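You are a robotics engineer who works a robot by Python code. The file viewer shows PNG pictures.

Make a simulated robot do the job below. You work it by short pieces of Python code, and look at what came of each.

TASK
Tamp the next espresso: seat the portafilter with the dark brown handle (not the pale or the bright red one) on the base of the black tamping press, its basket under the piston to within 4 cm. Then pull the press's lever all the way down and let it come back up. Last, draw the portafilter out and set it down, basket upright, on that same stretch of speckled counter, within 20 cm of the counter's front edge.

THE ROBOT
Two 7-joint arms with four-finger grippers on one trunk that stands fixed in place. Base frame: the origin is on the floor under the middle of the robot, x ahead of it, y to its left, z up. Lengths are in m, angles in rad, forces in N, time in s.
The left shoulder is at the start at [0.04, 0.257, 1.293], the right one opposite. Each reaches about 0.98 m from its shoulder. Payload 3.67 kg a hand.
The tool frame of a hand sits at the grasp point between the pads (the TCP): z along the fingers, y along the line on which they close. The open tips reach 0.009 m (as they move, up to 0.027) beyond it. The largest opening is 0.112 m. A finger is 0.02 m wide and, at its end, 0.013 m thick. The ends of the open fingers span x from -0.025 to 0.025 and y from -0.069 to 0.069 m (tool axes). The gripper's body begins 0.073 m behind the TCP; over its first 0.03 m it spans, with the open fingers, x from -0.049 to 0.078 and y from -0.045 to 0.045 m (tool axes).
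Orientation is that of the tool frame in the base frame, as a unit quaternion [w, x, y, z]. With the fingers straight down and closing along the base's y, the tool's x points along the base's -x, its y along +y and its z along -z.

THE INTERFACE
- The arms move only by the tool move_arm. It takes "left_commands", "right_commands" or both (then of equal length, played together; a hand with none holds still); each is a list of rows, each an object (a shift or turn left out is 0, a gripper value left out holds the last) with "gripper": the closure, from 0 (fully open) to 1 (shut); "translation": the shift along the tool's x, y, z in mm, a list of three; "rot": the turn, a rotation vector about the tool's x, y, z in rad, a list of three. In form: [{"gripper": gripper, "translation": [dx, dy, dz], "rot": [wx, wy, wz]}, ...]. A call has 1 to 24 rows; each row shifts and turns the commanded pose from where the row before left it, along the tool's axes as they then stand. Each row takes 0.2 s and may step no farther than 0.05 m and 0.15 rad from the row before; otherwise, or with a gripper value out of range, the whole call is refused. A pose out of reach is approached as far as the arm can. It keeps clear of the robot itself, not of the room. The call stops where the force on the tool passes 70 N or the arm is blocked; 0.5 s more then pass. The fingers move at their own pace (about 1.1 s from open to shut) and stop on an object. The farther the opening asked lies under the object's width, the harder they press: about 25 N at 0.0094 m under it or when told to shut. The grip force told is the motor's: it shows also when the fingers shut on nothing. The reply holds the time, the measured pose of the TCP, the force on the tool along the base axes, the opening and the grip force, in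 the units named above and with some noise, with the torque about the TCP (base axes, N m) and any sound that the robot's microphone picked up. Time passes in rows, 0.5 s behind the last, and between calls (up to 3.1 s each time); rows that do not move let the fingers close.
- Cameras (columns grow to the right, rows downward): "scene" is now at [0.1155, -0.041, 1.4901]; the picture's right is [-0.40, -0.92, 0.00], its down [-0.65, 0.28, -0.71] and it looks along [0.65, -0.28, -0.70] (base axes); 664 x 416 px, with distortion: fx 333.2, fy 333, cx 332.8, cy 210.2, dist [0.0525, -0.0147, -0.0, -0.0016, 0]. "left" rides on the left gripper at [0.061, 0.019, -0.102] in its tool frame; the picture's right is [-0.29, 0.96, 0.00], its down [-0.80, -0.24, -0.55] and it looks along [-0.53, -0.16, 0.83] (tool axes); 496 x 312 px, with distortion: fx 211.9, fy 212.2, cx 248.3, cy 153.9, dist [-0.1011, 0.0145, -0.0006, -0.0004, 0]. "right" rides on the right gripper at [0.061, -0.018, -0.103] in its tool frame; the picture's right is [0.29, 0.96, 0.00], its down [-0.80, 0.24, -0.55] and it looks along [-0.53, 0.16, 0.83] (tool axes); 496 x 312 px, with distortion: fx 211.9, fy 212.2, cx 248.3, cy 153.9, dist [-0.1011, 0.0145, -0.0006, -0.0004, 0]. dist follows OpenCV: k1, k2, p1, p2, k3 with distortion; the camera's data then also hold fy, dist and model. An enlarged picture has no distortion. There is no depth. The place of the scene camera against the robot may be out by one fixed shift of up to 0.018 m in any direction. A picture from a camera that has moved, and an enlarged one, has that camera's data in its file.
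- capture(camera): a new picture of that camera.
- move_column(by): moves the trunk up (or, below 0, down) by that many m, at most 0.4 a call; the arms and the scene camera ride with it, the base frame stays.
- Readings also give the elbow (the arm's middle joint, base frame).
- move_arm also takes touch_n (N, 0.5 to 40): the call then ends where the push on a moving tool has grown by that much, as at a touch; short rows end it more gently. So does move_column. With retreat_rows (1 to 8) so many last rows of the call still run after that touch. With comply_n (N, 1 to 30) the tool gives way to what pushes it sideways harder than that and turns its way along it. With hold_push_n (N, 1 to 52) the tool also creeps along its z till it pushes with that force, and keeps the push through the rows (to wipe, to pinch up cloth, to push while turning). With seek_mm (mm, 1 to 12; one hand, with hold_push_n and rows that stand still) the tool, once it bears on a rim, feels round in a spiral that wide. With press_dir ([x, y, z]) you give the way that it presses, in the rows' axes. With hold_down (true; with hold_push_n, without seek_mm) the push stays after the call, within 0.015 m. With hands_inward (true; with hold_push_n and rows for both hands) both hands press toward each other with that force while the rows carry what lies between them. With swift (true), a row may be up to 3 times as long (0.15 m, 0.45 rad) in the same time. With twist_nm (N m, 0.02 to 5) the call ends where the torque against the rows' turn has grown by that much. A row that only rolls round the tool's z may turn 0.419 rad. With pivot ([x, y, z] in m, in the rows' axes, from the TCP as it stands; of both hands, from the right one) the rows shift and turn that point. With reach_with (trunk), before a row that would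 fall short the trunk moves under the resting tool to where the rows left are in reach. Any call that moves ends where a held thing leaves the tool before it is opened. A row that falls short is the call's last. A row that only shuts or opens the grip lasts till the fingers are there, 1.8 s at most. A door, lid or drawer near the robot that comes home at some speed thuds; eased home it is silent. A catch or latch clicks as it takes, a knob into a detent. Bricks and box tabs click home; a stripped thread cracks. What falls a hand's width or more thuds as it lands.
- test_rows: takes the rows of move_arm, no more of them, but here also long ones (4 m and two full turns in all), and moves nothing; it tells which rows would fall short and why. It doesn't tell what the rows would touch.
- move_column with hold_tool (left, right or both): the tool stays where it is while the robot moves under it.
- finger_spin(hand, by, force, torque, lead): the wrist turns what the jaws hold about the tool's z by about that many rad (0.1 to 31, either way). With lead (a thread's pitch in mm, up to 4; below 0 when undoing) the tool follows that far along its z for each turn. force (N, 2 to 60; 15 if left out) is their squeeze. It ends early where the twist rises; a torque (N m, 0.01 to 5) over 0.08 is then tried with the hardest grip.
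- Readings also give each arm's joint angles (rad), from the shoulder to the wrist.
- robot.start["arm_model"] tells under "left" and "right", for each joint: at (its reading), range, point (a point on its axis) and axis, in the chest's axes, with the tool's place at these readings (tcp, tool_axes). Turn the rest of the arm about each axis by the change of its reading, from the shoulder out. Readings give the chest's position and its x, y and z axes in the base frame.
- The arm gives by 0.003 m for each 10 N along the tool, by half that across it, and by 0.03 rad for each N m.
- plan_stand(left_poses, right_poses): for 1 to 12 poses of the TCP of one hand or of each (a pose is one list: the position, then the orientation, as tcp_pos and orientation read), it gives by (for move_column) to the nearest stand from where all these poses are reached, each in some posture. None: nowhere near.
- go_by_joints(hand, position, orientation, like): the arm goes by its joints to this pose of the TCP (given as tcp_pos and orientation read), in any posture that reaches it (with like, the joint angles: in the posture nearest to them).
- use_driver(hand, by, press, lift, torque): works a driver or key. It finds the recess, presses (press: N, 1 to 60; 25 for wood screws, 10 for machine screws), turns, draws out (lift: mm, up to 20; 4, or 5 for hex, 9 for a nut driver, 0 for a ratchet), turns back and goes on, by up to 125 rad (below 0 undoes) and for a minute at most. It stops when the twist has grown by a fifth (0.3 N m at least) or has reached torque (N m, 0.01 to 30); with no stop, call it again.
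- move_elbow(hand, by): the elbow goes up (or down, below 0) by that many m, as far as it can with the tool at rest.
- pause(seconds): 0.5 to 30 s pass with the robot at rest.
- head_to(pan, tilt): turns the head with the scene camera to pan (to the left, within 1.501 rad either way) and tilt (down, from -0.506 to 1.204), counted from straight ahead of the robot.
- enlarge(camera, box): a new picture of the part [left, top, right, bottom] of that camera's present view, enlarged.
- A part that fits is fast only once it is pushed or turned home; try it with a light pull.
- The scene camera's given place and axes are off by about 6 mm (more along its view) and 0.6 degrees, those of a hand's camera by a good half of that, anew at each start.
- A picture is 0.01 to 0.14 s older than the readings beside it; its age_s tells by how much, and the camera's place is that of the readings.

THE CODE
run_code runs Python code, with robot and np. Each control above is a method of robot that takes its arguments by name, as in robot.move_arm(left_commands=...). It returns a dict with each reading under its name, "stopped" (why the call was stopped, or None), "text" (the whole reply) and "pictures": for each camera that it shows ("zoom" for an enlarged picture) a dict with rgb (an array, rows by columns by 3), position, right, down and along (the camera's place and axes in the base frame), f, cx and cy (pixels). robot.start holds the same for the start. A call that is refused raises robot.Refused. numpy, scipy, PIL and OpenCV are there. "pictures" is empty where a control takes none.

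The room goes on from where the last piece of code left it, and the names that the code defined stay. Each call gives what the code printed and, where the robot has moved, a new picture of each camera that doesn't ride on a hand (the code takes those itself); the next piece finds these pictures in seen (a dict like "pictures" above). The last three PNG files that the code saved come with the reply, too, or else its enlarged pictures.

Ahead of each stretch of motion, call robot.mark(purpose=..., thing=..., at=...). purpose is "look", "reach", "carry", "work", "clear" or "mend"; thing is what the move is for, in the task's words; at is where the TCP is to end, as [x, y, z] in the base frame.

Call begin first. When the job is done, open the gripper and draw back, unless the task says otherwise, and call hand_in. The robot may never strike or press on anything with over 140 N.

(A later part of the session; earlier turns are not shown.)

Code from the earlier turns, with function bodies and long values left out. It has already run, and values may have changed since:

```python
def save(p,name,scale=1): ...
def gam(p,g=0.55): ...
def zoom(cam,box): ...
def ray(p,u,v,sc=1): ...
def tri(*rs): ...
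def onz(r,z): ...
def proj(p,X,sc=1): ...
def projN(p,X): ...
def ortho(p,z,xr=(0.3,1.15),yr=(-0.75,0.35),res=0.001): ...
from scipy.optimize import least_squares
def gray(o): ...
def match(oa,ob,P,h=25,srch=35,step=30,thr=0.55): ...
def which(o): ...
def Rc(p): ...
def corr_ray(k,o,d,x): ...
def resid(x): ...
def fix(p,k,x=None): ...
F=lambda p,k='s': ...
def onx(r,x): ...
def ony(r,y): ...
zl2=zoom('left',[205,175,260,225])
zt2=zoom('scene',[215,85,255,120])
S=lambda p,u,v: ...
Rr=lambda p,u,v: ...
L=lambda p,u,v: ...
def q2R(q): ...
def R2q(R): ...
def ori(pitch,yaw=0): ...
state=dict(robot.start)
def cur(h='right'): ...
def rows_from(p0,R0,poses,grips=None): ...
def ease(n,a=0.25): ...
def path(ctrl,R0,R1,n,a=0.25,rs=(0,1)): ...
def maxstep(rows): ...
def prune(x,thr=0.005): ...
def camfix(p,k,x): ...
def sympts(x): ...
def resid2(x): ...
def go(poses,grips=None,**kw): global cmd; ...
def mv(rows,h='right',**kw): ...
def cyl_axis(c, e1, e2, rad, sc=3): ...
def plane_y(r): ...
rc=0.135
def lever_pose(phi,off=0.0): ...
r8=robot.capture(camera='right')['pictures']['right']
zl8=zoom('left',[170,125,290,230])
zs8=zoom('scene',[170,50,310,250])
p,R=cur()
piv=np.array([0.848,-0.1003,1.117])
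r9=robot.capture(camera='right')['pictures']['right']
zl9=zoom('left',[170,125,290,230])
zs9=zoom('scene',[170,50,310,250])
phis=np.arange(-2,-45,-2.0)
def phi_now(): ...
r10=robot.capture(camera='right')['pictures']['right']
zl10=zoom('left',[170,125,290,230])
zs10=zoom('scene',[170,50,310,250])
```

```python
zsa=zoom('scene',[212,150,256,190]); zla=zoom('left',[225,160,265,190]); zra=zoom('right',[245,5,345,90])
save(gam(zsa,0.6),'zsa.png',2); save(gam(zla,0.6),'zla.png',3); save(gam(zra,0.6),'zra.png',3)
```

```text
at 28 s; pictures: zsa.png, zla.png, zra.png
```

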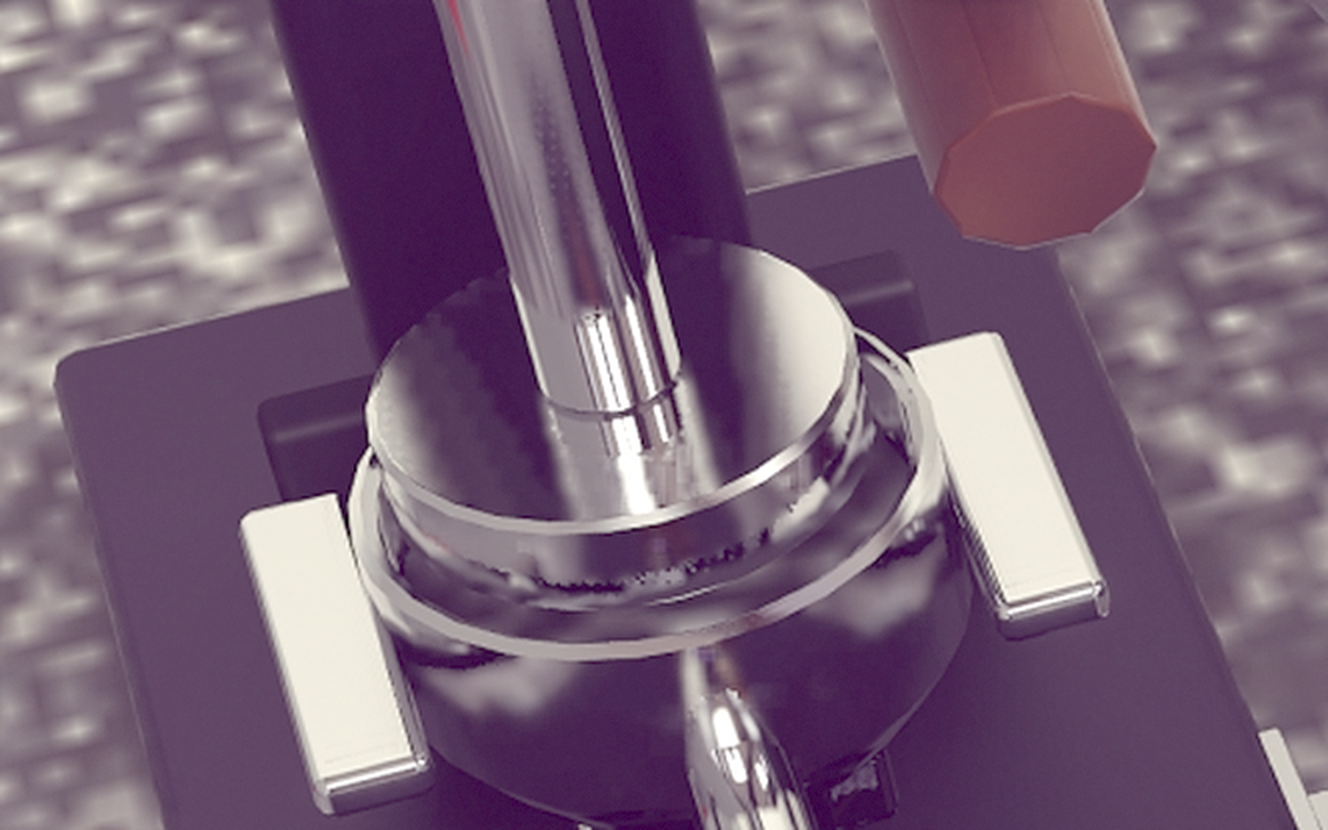

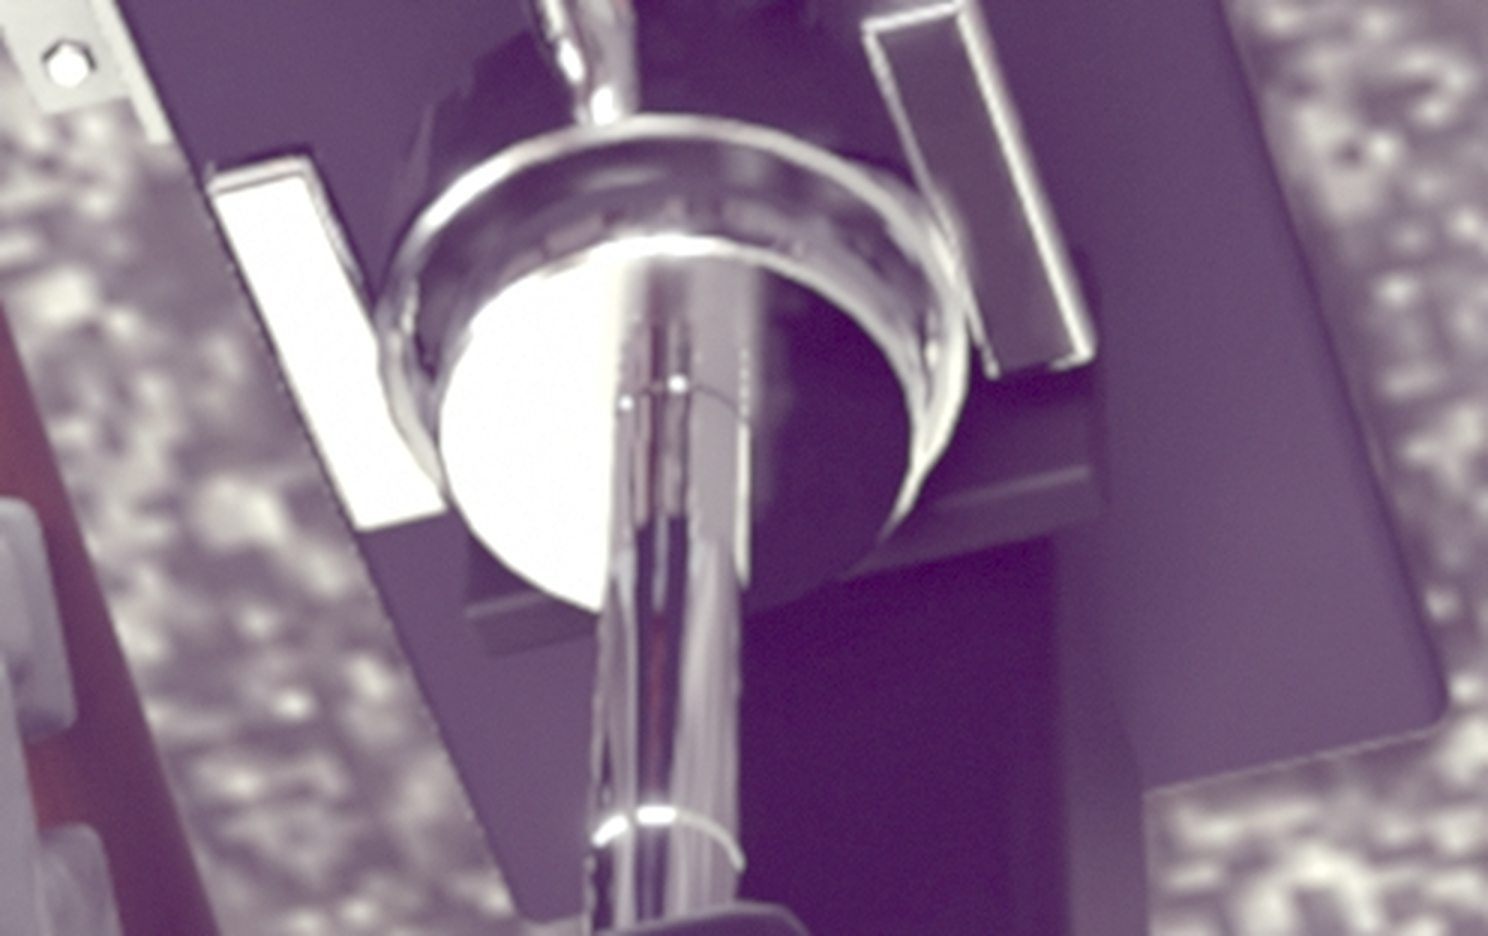

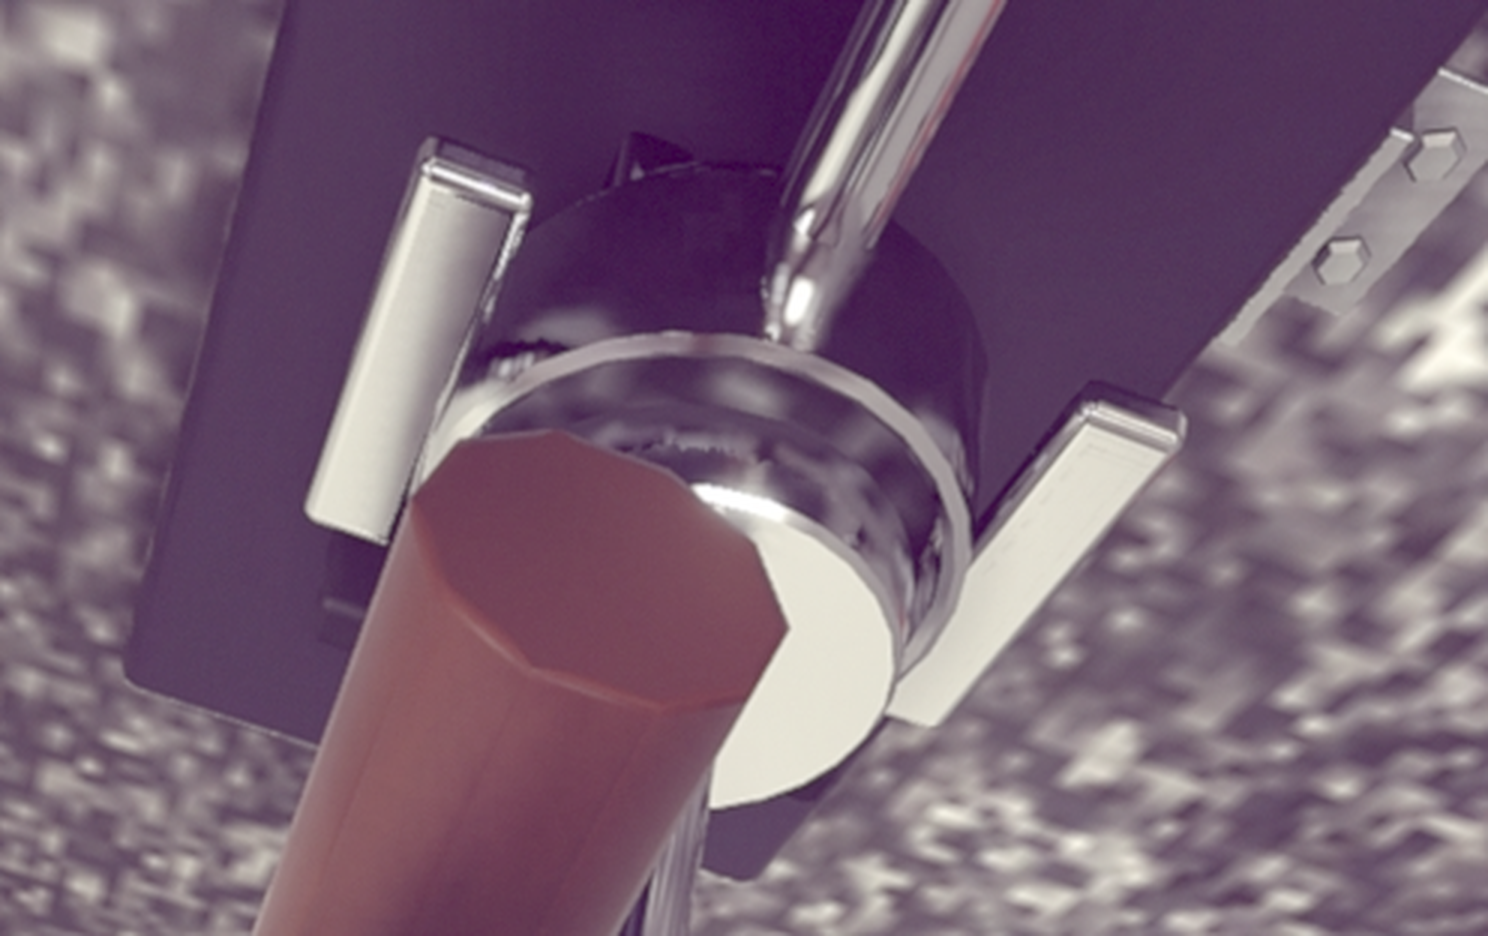

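```python
def fitcirc(rays,x0):
    def f(x): return [np.linalg.norm(onz(r,x[2])[:2]-x[:2])-x[3] for r in rays]
    s_=least_squares(f,x0); return s_.x,np.sqrt(np.mean(s_.fun**2))
rimS=[S(zsa,*u) for u in ((349,510),(370,588),(450,640),(600,660),(750,632),(860,575),(935,500),(940,430),(900,358),(366,455))]
rimL=[L(zla,*u) for u in ((381,345),(420,220),(520,143),(660,114),(800,143),(915,225),(968,345),(945,455),(405,445))]
rimR=[Rr(zra,*u) for u in ((445,425),(560,352),(690,333),(810,355),(910,420),(970,520),(960,600),(910,675))]
pisS=[S(zsa,*u) for u in ((367,415),(400,485),(500,527),(640,527),(760,485),(840,415),(857,350),(820,280),(740,243),(400,340),(470,283))]
pisL=[L(zla,*u) for u in ((440,430),(470,330),(560,260),(680,236),(800,268),(890,350),(920,440),(470,525),(590,607),(850,570))]
pisR=[Rr(zra,*u) for u in ((710,484),(790,510),(870,580),(897,660),(870,740),(790,790),(720,806))]
for n,(a,b) in {'S':(rimS,pisS),'L':(rimL,pisL),'R':(rimR,pisR)}.items():
    for zr_,zp_ in ((0.967,0.985),):
        out=[]
        for rays,z in ((a,zr_),(b,zp_)):
            s_=least_squares(lambda x:[np.linalg.norm(onz(r,z)[:2]-x[:2])-x[2] for r in rays],[0.81,-0.06,0.03]); out.append(s_.x)
        print(n,out,out[0]-out[1],'slope',a[0][1][:2]/-a[0][1][2])
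print(fitcirc(rimS+rimR,[0.81,-0.06,0.97,0.035]),fitcirc(pisS+pisR,[0.81,-0.06,0.985,0.029]))
print(fitcirc(rimS+rimL,[0.81,-0.06,0.97,0.035]),fitcirc(pisS+pisL,[0.81,-0.06,0.985,0.029]))
print('piston top heights',onx(S(zs8,612,441),0.809),onx(S(zs9,621,477),0.809),onx(S(zs10,625,492),0.809),onx(S(zsa,612,384),0.809),'rim',onx(S(zsa,647,482),0.809))
for z_,u in ((zs8,(657,195)),(zs9,(701,383)),(zs10,(713,446))):
    o,d=plane_y(S(z_,*u)); pv=piv*[1,0,1]; b=(o-pv)@d; t=-b-np.sqrt(b*b-((o-pv)@(o-pv)-0.158**2)); c=o+t*d-pv; print(np.degrees(np.arctan2(c[2],-c[0])))
```

```text
S [array([ 0.8102, -0.0621,  0.0344]), array([ 0.8049, -0.061 ,  0.0279])] [ 0.0053 -0.001   0.0065] slope [1.3406 0.0094]
L [array([ 0.8143, -0.0607,  0.0345]), array([ 0.8118, -0.0588,  0.0277])] [ 0.0025 -0.0019  0.0068] slope [ 0.739  -0.3155]
R [array([ 0.8139, -0.0583,  0.0356]), array([ 0.8097, -0.0598,  0.0286])] [0.0042 0.0015 0.0069] slope [1.0219 0.1495]
(array([ 0.8068, -0.0609,  0.9711,  0.0342]), np.float64(0.001636912145893936)) (array([ 0.8074, -0.0604,  0.9846,  0.0282]), np.float64(0.0017190066556366213))
(array([ 0.8195, -0.0625,  0.9601,  0.0349]), np.float64(0.00041972091347339306)) (array([ 0.8208, -0.0618,  0.9734,  0.0284]), np.float64(0.0003590318277467163))
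piston top heights [ 0.809  -0.0601  1.016 ] [ 0.809  -0.0596  0.9913] [ 0.809  -0.0598  0.9804] [ 0.809  -0.0608  0.9817] rim [ 0.809  -0.0618  0.9668]
31.263015995129024
0.2756151591235091
-14.031468883449664
at 28 s; pictures: none, as the robot has not moved
```

```python
def lever_angle(z_,u):
    o,d=plane_y(S(z_,*u)); pv=piv*[1,0,1]; b=(o-pv)@d; t=-b-np.sqrt(b*b-((o-pv)@(o-pv)-0.158**2)); c=o+t*d-pv; return np.degrees(np.arctan2(c[2],-c[0]))
cmd=(np.array([0.7158,-0.1003,1.1310]),ori(42.2))
Rk=ori(42.3)
r=go([(lever_pose(f)[0],Rk) for f in (-15,-16.5,-17.5,-18.2,-18.2,-18.2)]); print('phi',phi_now())
if np.linalg.norm(r['right_force'])<18:
    r=go([(lever_pose(f)[0],Rk) for f in (-19,-19.6,-20.2,-20.2,-20.2)]); print('phi',phi_now())
zsb=zoom('scene',[212,150,256,190]); zlb=zoom('left',[225,160,265,190]); zrb_=zoom('right',[245,5,345,90])
save(gam(zsb,0.6),'zsb.png',2); save(gam(zlb,0.6),'zlb.png',3); save(gam(zrb_,0.6),'zrb_.png',3)
```

```text
max step (np.float64(4.1123618779776745), np.float64(0.0017453292519942303))
time: 28.9
right_tcp_pos: [0.7146, -0.0994, 1.1312]
right_orientation: [0.365, -0.001, 0.931, 0.001]
right_force: [-3.0, 0.1, 20.5]
right_mean force: [-2.09, -0.39, 20.3]
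right_moment: [-0.04, 0.1, -0.01]
right_width: 0.0002
right_gripper_force: 18.3
right_joint angles: [1.227, 0.567, -1.147, 1.703, -2.468, 1.422, -2.143]
right_elbow: [0.3382, -0.4199, 1.2012]
right joints allow a turn about the tool's z of: [5.411, -1.047]
trunk travel left (down, up): [-0.414, 0.099]
chest position: [0.0033, 0.0002, 1.2933]
phi -13.159869732499251
at 29 s; pictures: scene, zsb.png, zlb.png, zrb_.png
```

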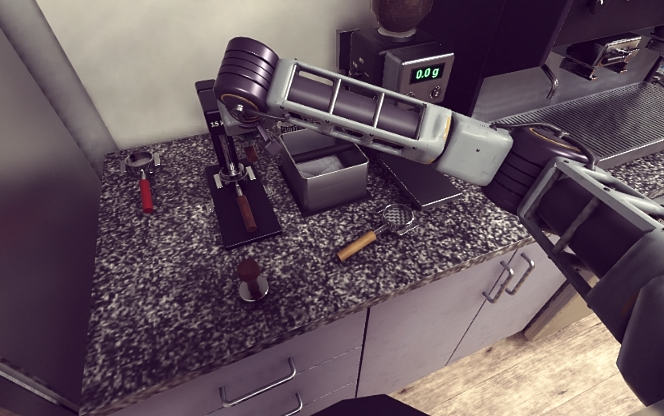

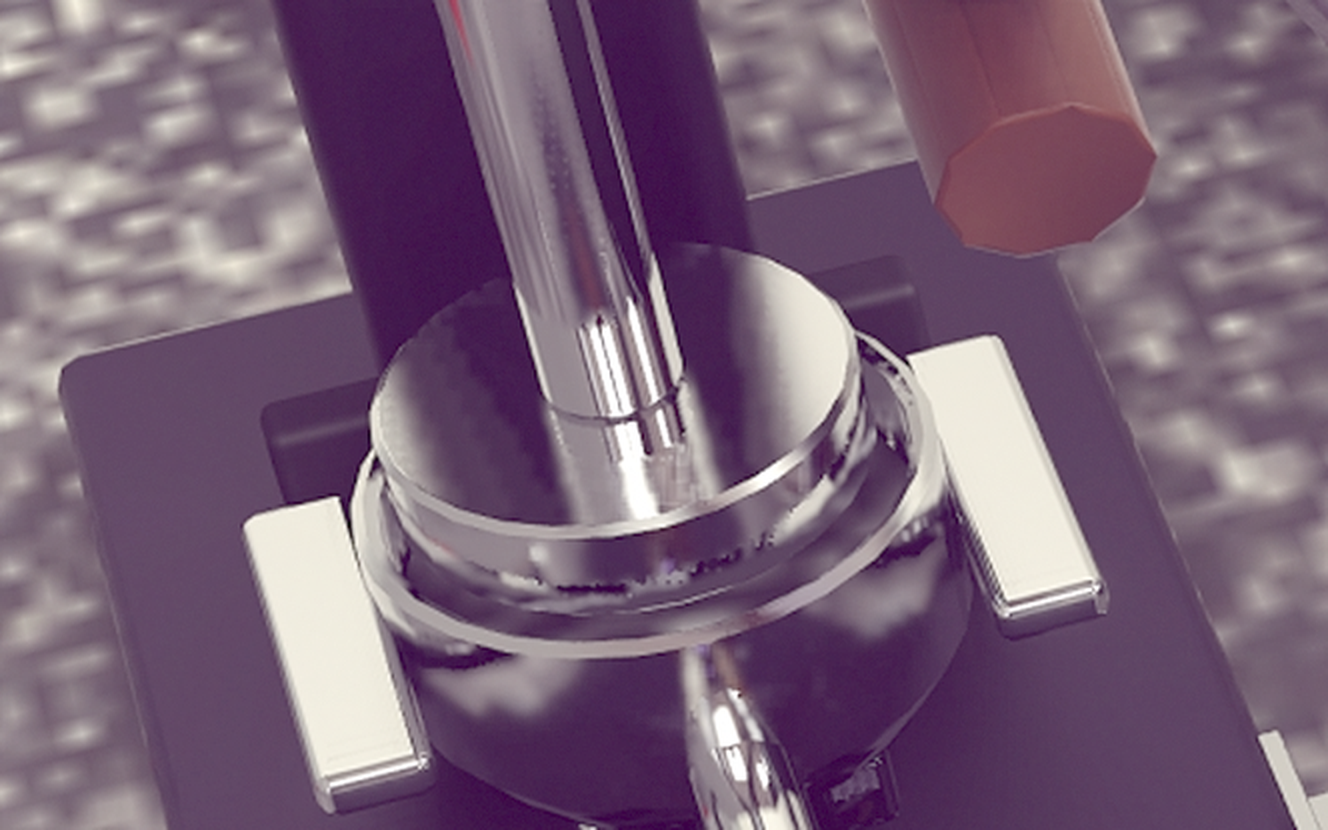

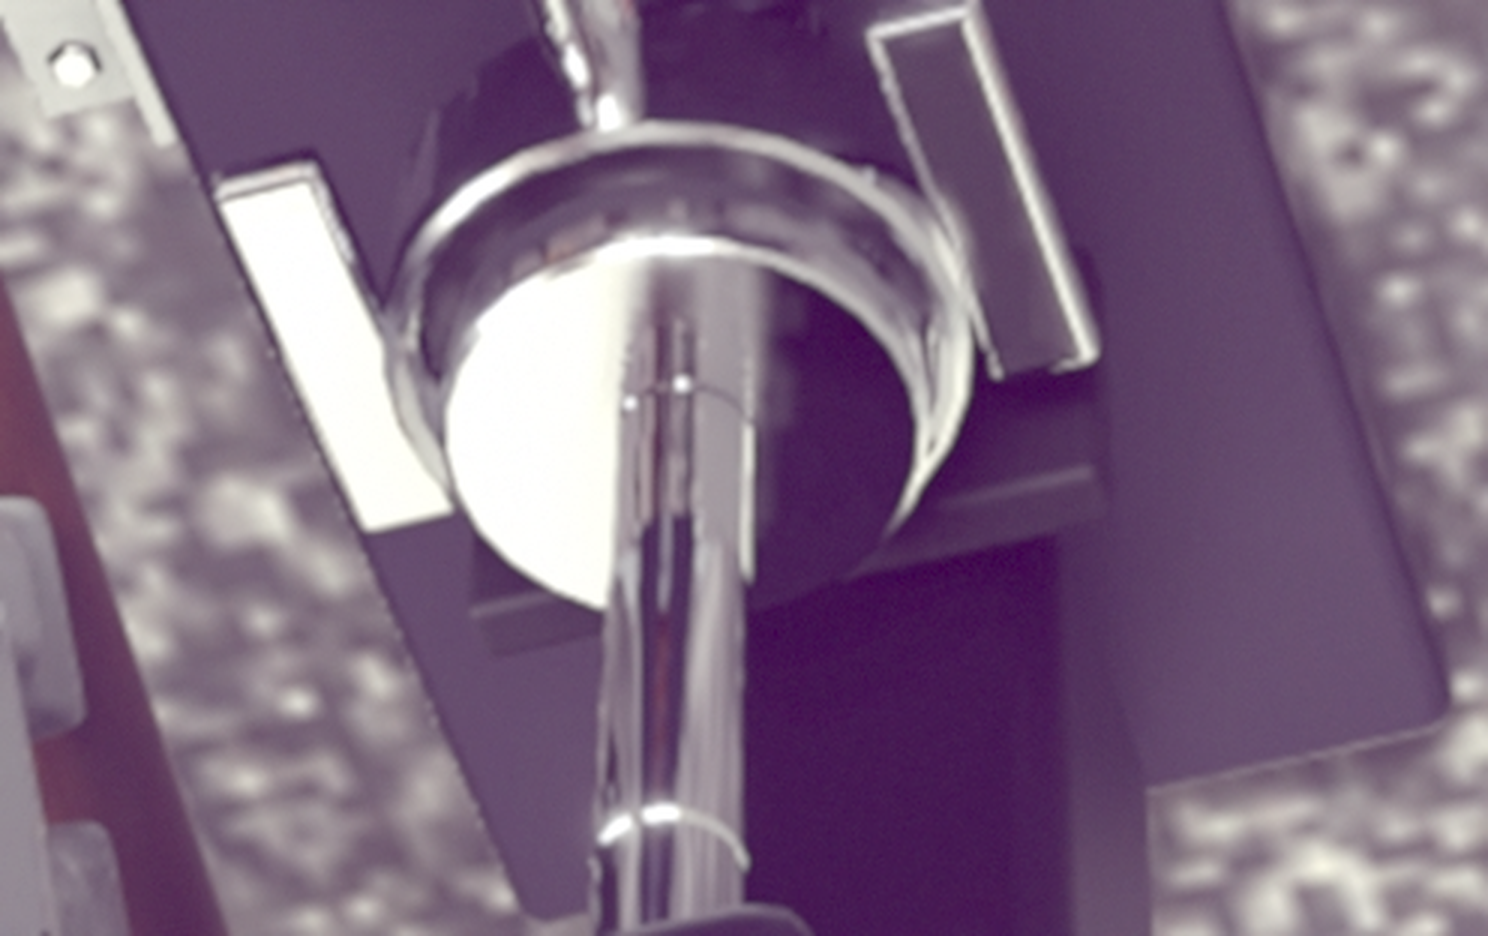

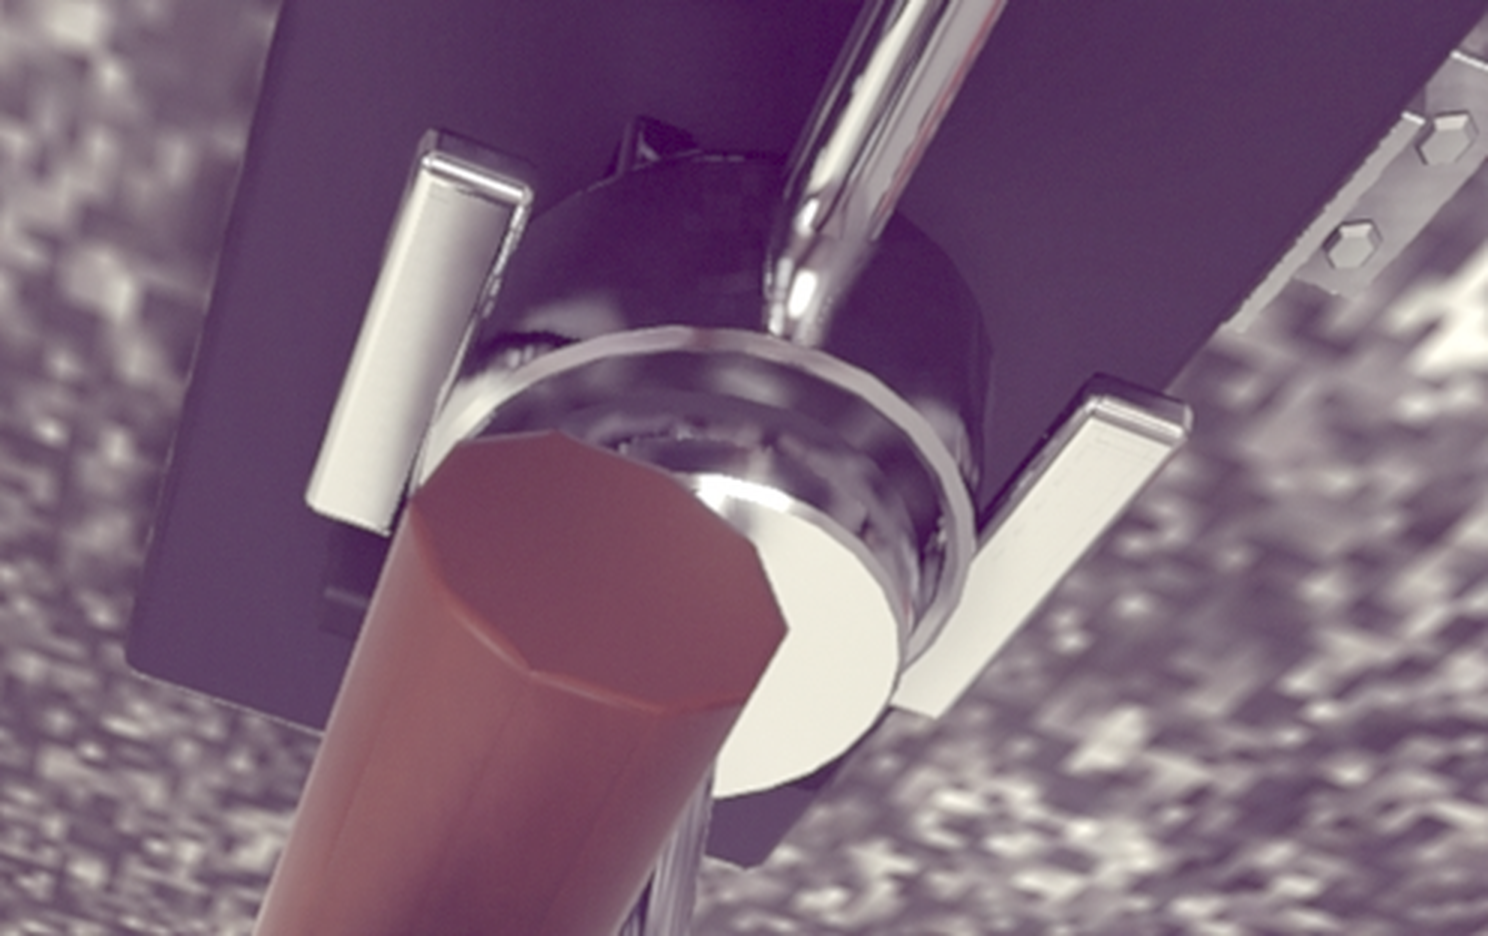

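```python
zw_a=zoom('scene',[205,150,285,240]); zr_a=zoom('right',[245,5,345,90])
r=go([(lever_pose(f)[0],Rk) for f in (-19.5,-20.8,-22,-23,-23,-23)]); print('phi',phi_now())
zsc=zoom('scene',[212,150,256,190]); zlc=zoom('left',[225,160,265,190]); zrc=zoom('right',[245,5,345,90]); zw_b=zoom('scene',[205,150,285,240])
save(gam(zsc,0.6),'zsc.png',2); save(gam(zw_a,0.6),'zw_a.png',2); save(gam(zw_b,0.6),'zw_b.png',2)
```

```text
max step (np.float64(3.0250900572005532), np.float64(0.0))
time: 30.2
right_tcp_pos: [0.7174, -0.1009, 1.1112]
right_orientation: [0.361, -0.002, 0.933, 0.001]
right_force: [-0.4, 0.1, 5.9]
right_mean force: [-0.32, 0.29, 6.18]
right_moment: [-0.01, 0.03, -0.02]
right_width: 0.0002
right_gripper_force: 17.9
right_joint angles: [1.208, 0.567, -1.162, 1.696, -2.485, 1.4, -2.135]
right_elbow: [0.3375, -0.4207, 1.1944]
right joints allow a turn about the tool's z of: [5.411, -1.047]
trunk travel left (down, up): [-0.414, 0.099]
chest position: [0.0059, -0.0004, 1.2926]
phi -21.562824840206662
at 30 s; pictures: scene, zsc.png, zw_a.png, zw_b.png
```

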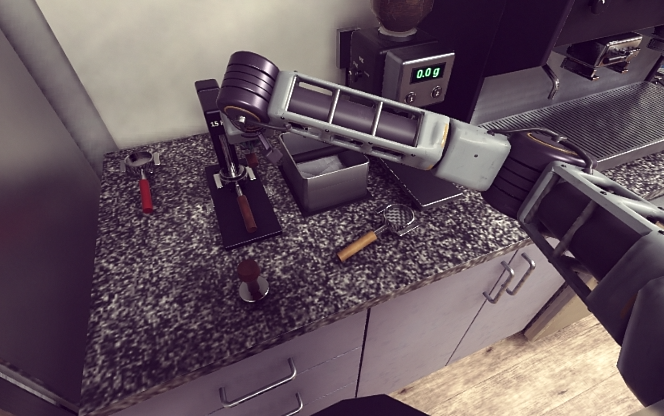

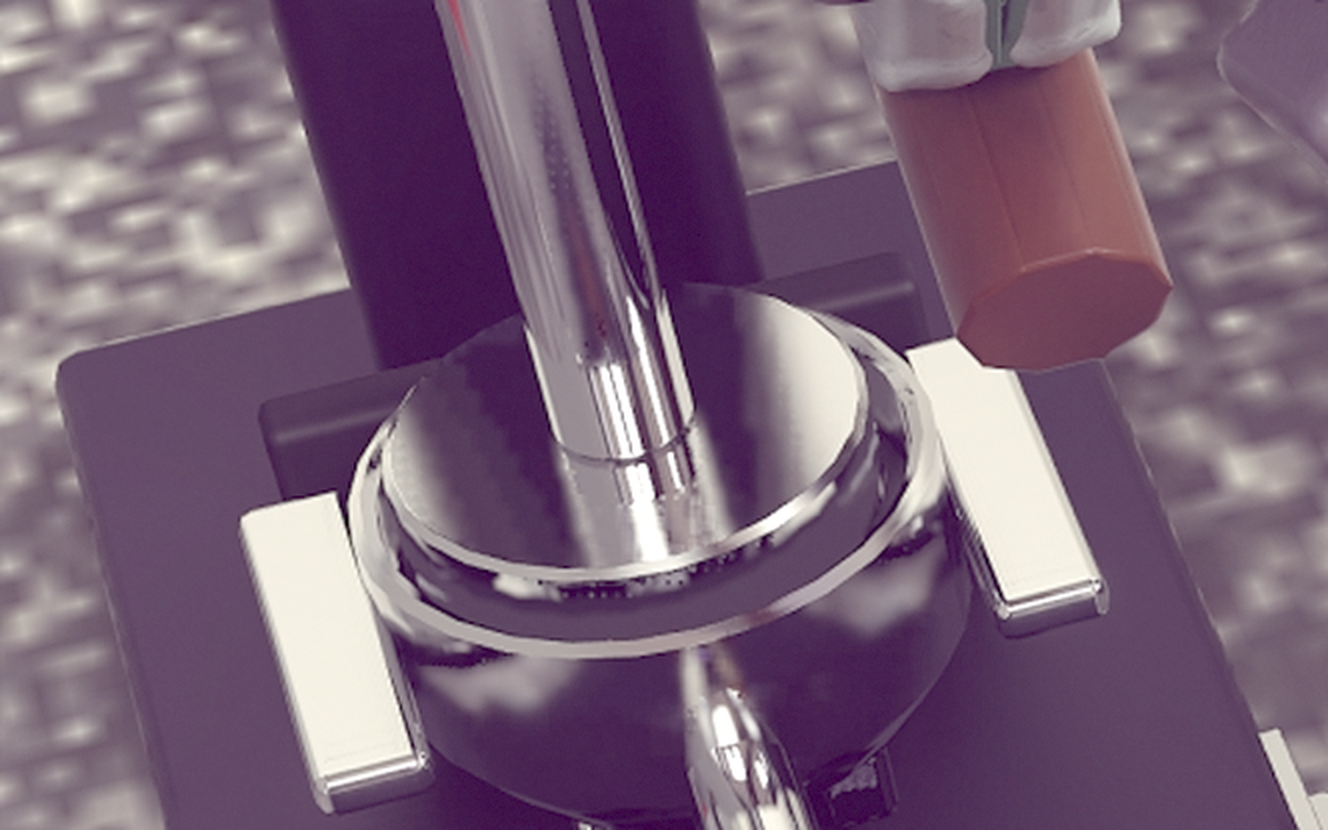

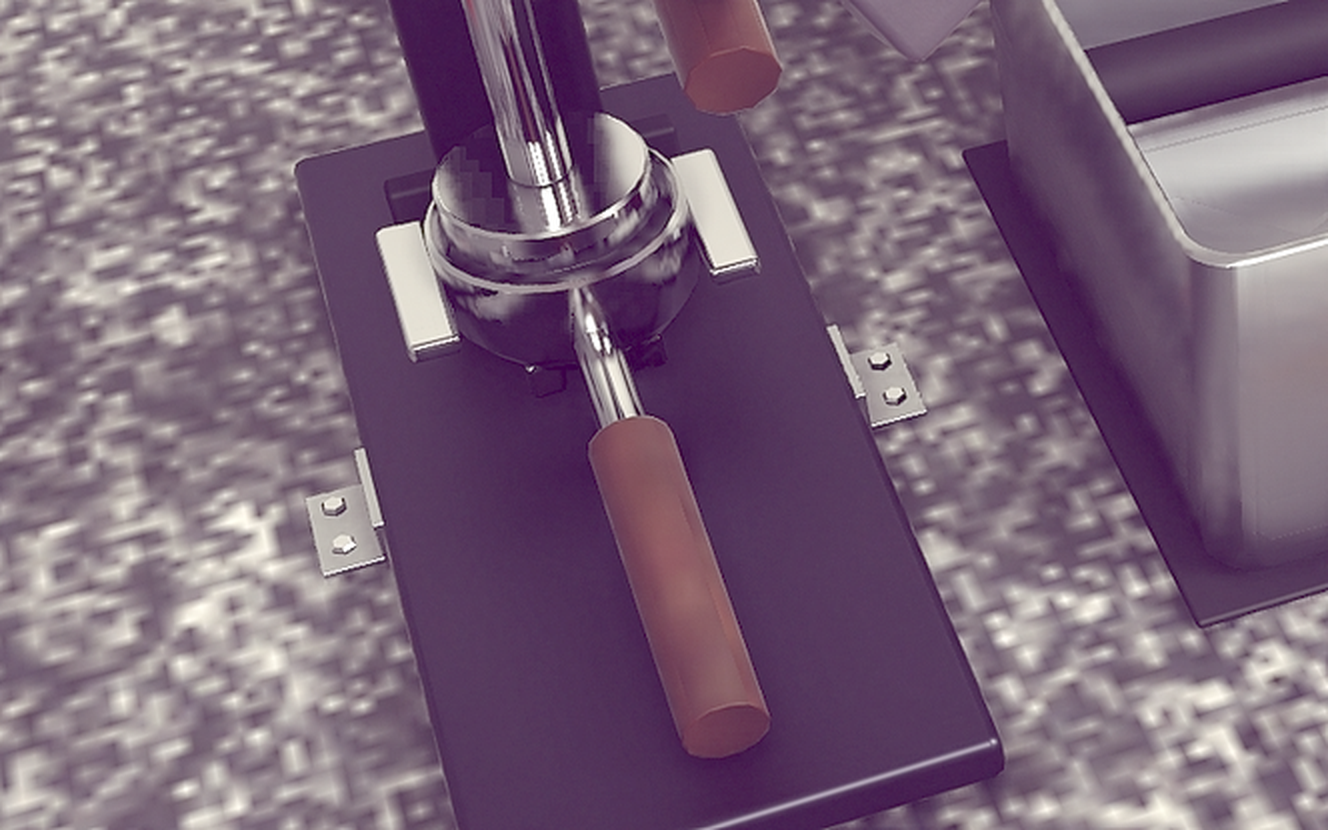

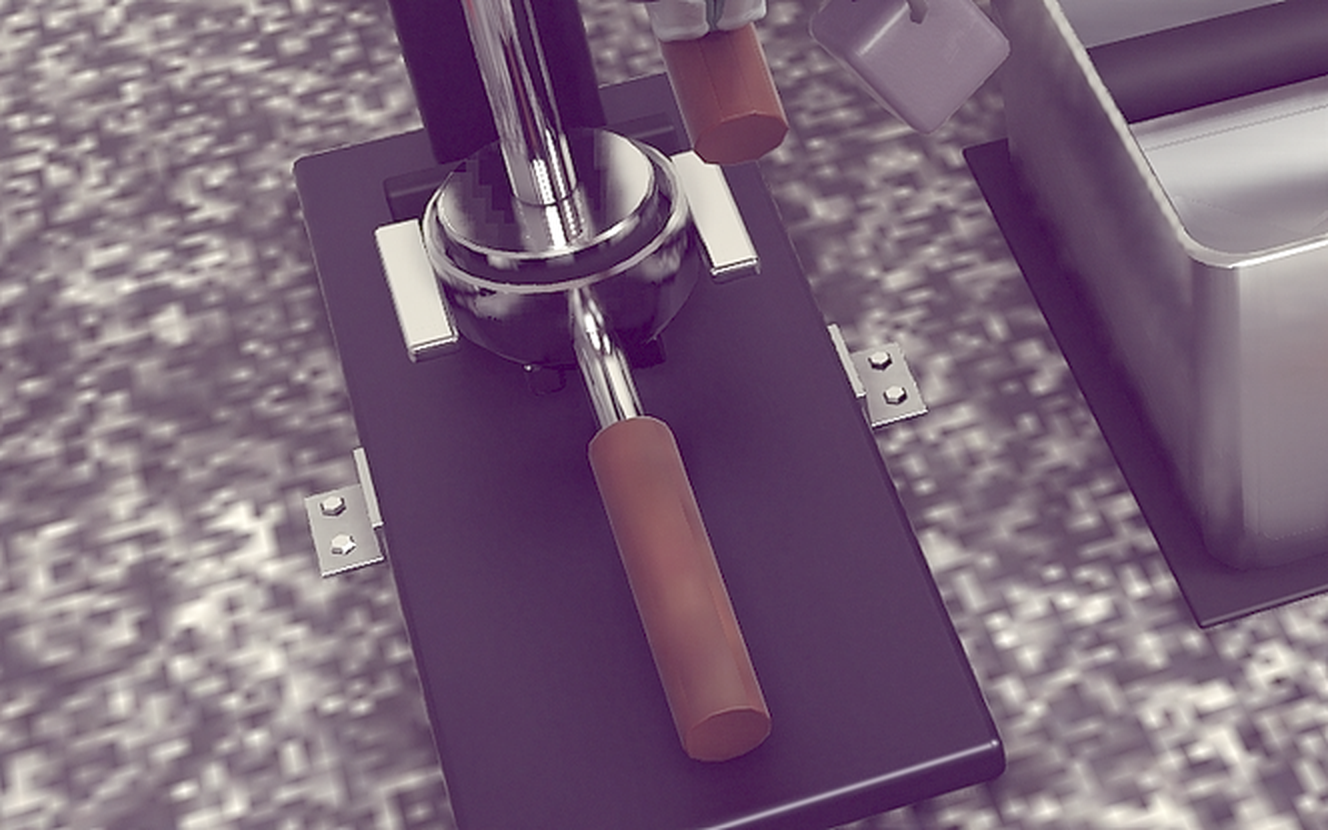

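```python
r=go([lever_pose(f) for f in np.arange(-25,-46,-2.0)],touch_n=18); print('phi',phi_now())
zsd=zoom('scene',[212,150,256,190]); zld=zoom('left',[170,125,290,230]); zrd=zoom('right',[225,5,365,130])
save(gam(zsd,0.6),'zsd.png',2); save(gam(zld,0.6),'zld.png',3); save(gam(zrd,0.6),'zrd.png',3)
```

```text
max step (np.float64(4.634315007515003), np.float64(0.030979594222899524))
time: 32.0
right_tcp_pos: [0.7209, -0.1009, 1.0992]
right_orientation: [0.39, -0.002, 0.921, 0.0]
right_force: [-3.8, -0.7, 5.6]
right_moment: [-0.01, 0.14, 0.0]
right_width: 0.0002
right_gripper_force: 17.7
right_joint angles: [1.183, 0.581, -1.192, 1.716, -2.564, 1.346, -2.093]
right_elbow: [0.3305, -0.4252, 1.1884]
right joints allow a turn about the tool's z of: [5.411, -1.571]
trunk travel left (down, up): [-0.414, 0.099]
chest position: [0.0058, -0.0008, 1.2925]
stopped in row 7 (right hand): the force on the tool changed by as much as was asked; the commanded pose now lies on the row's line, as far along as the tool got
phi -27.083843572976573
at 32 s; pictures: scene, zsd.png, zld.png, zrd.png
```

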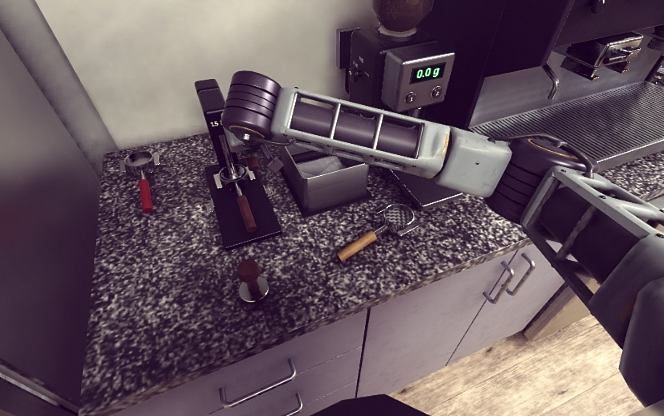

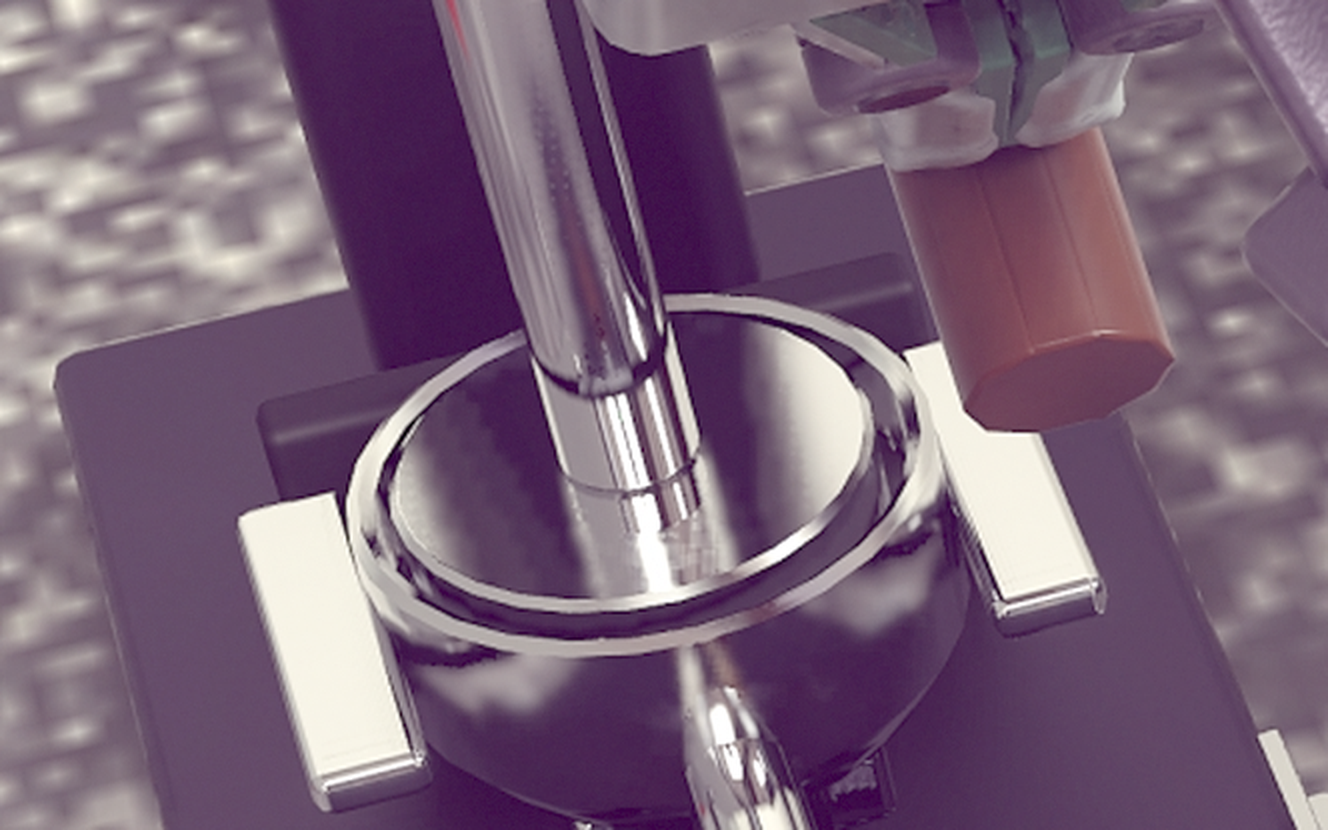

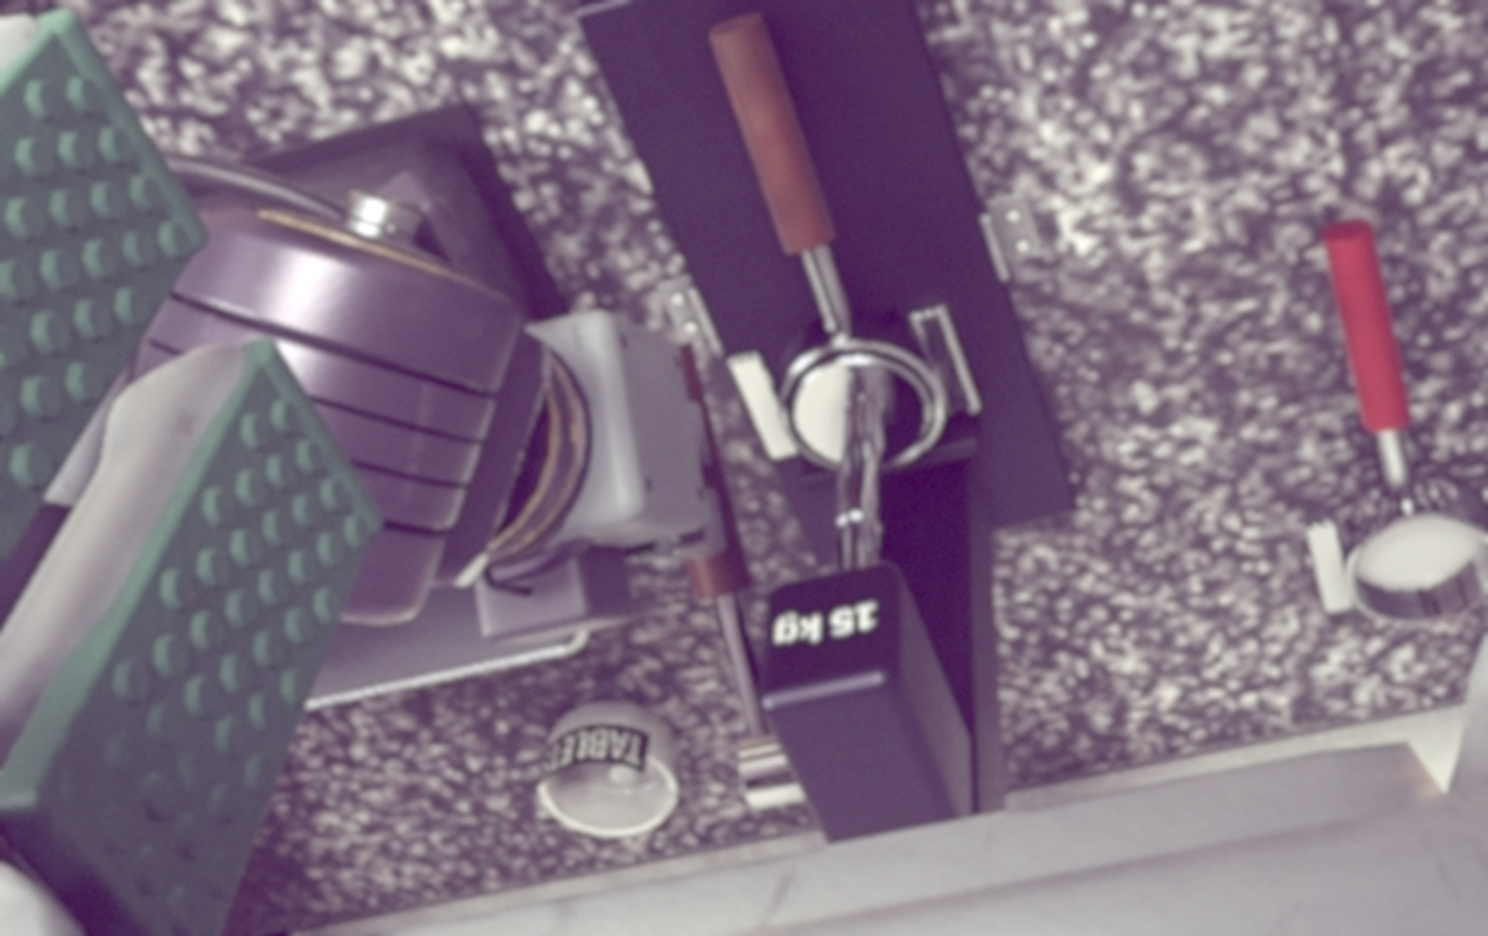

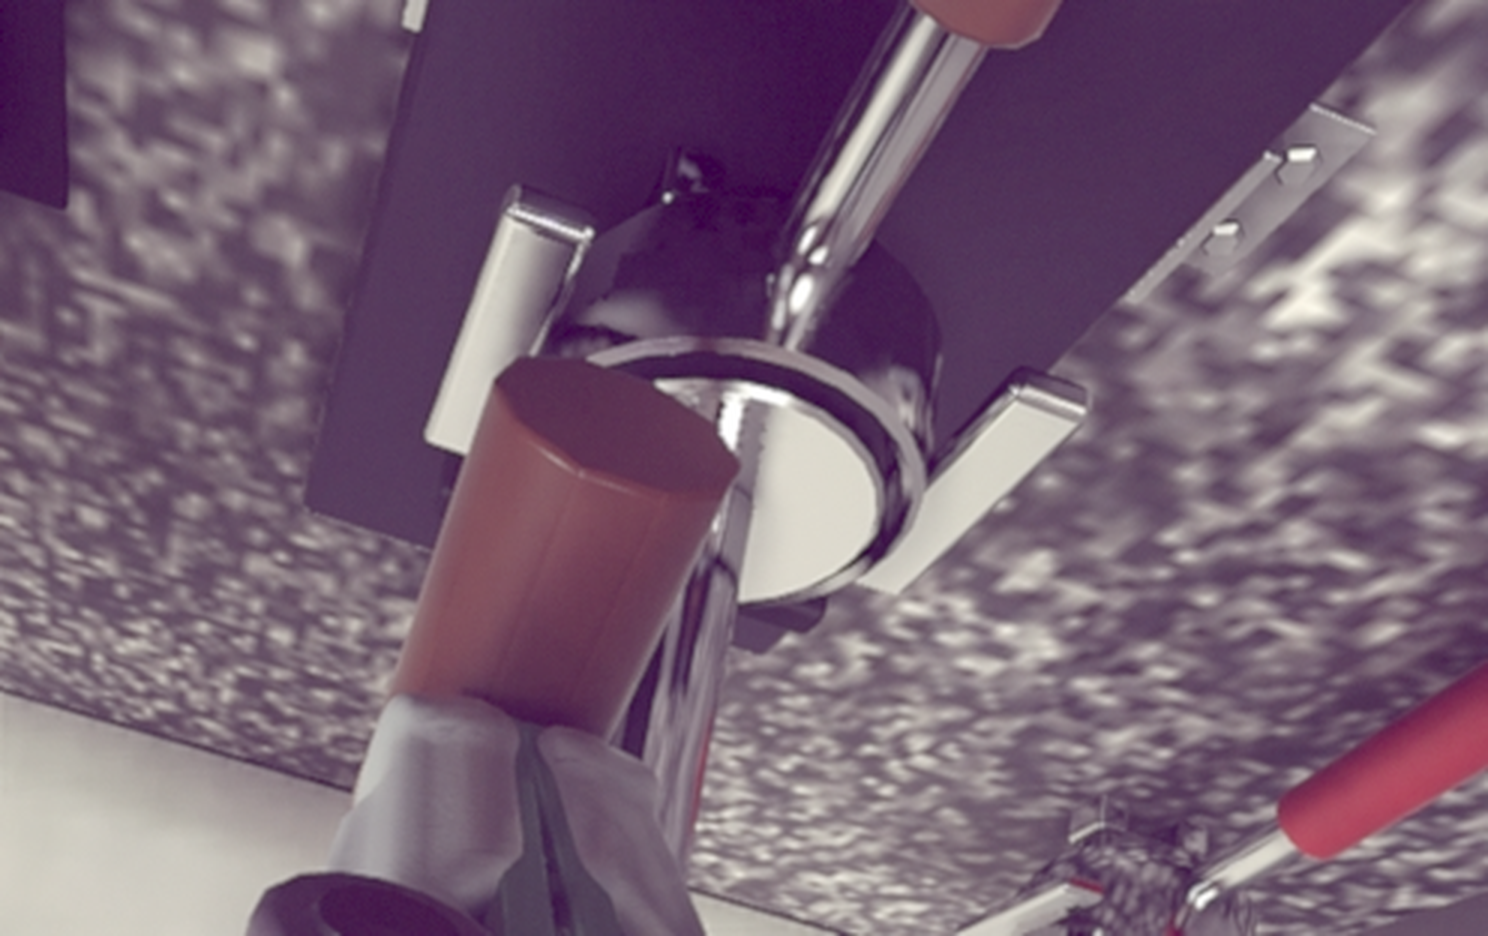

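```python
print('lever travel',31.3-lever_angle(zsd,(1069,381)),'piston top',onx(S(zsd,631,462),0.809))
cmd=cur()
e=ease(14,0.35)
up=[lever_pose(-27+u*(33.0+27)) for u in e[:-2]]+[lever_pose(31.3,0.009),lever_pose(31.3,0.016)]
robot.mark(purpose='work',thing="the press's lever, let back up",at=[float(v) for v in up[-1][0]])
r=go(up)
r11=robot.capture(camera='right')['pictures']['right']; st11=dict(state)
zl11=zoom('left',[170,125,290,230]); zs11=zoom('scene',[170,50,310,250])
save(gam(r11,0.6),'r11.png',3); save(gam(zl11,0.6),'zl11.png',3); save(gam(zs11,0.6),'zs11.png',2)
```

```text
lever travel 59.61786874761631 piston top [ 0.809  -0.0608  0.9703]
max step (np.float64(15.737975649840259), np.float64(0.028762713009323714))
time: 35.3
right_tcp_pos: [0.7533, -0.0985, 1.2399]
right_orientation: [0.266, 0.002, 0.964, 0.001]
right_force: [0.1, 0.1, -0.5]
right_moment: [0.0, 0.03, 0.03]
right_width: 0.0002
right_gripper_force: 20.4
right_joint angles: [1.464, 0.386, -1.061, 1.344, -2.203, 1.628, -2.353]
right_elbow: [0.3757, -0.3647, 1.2763]
right joints allow a turn about the tool's z of: [5.585, -0.698]
trunk travel left (down, up): [-0.414, 0.099]
chest position: [0.0069, -0.0005, 1.292]
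at 35 s; pictures: scene, r11.png, zl11.png, zs11.png
```

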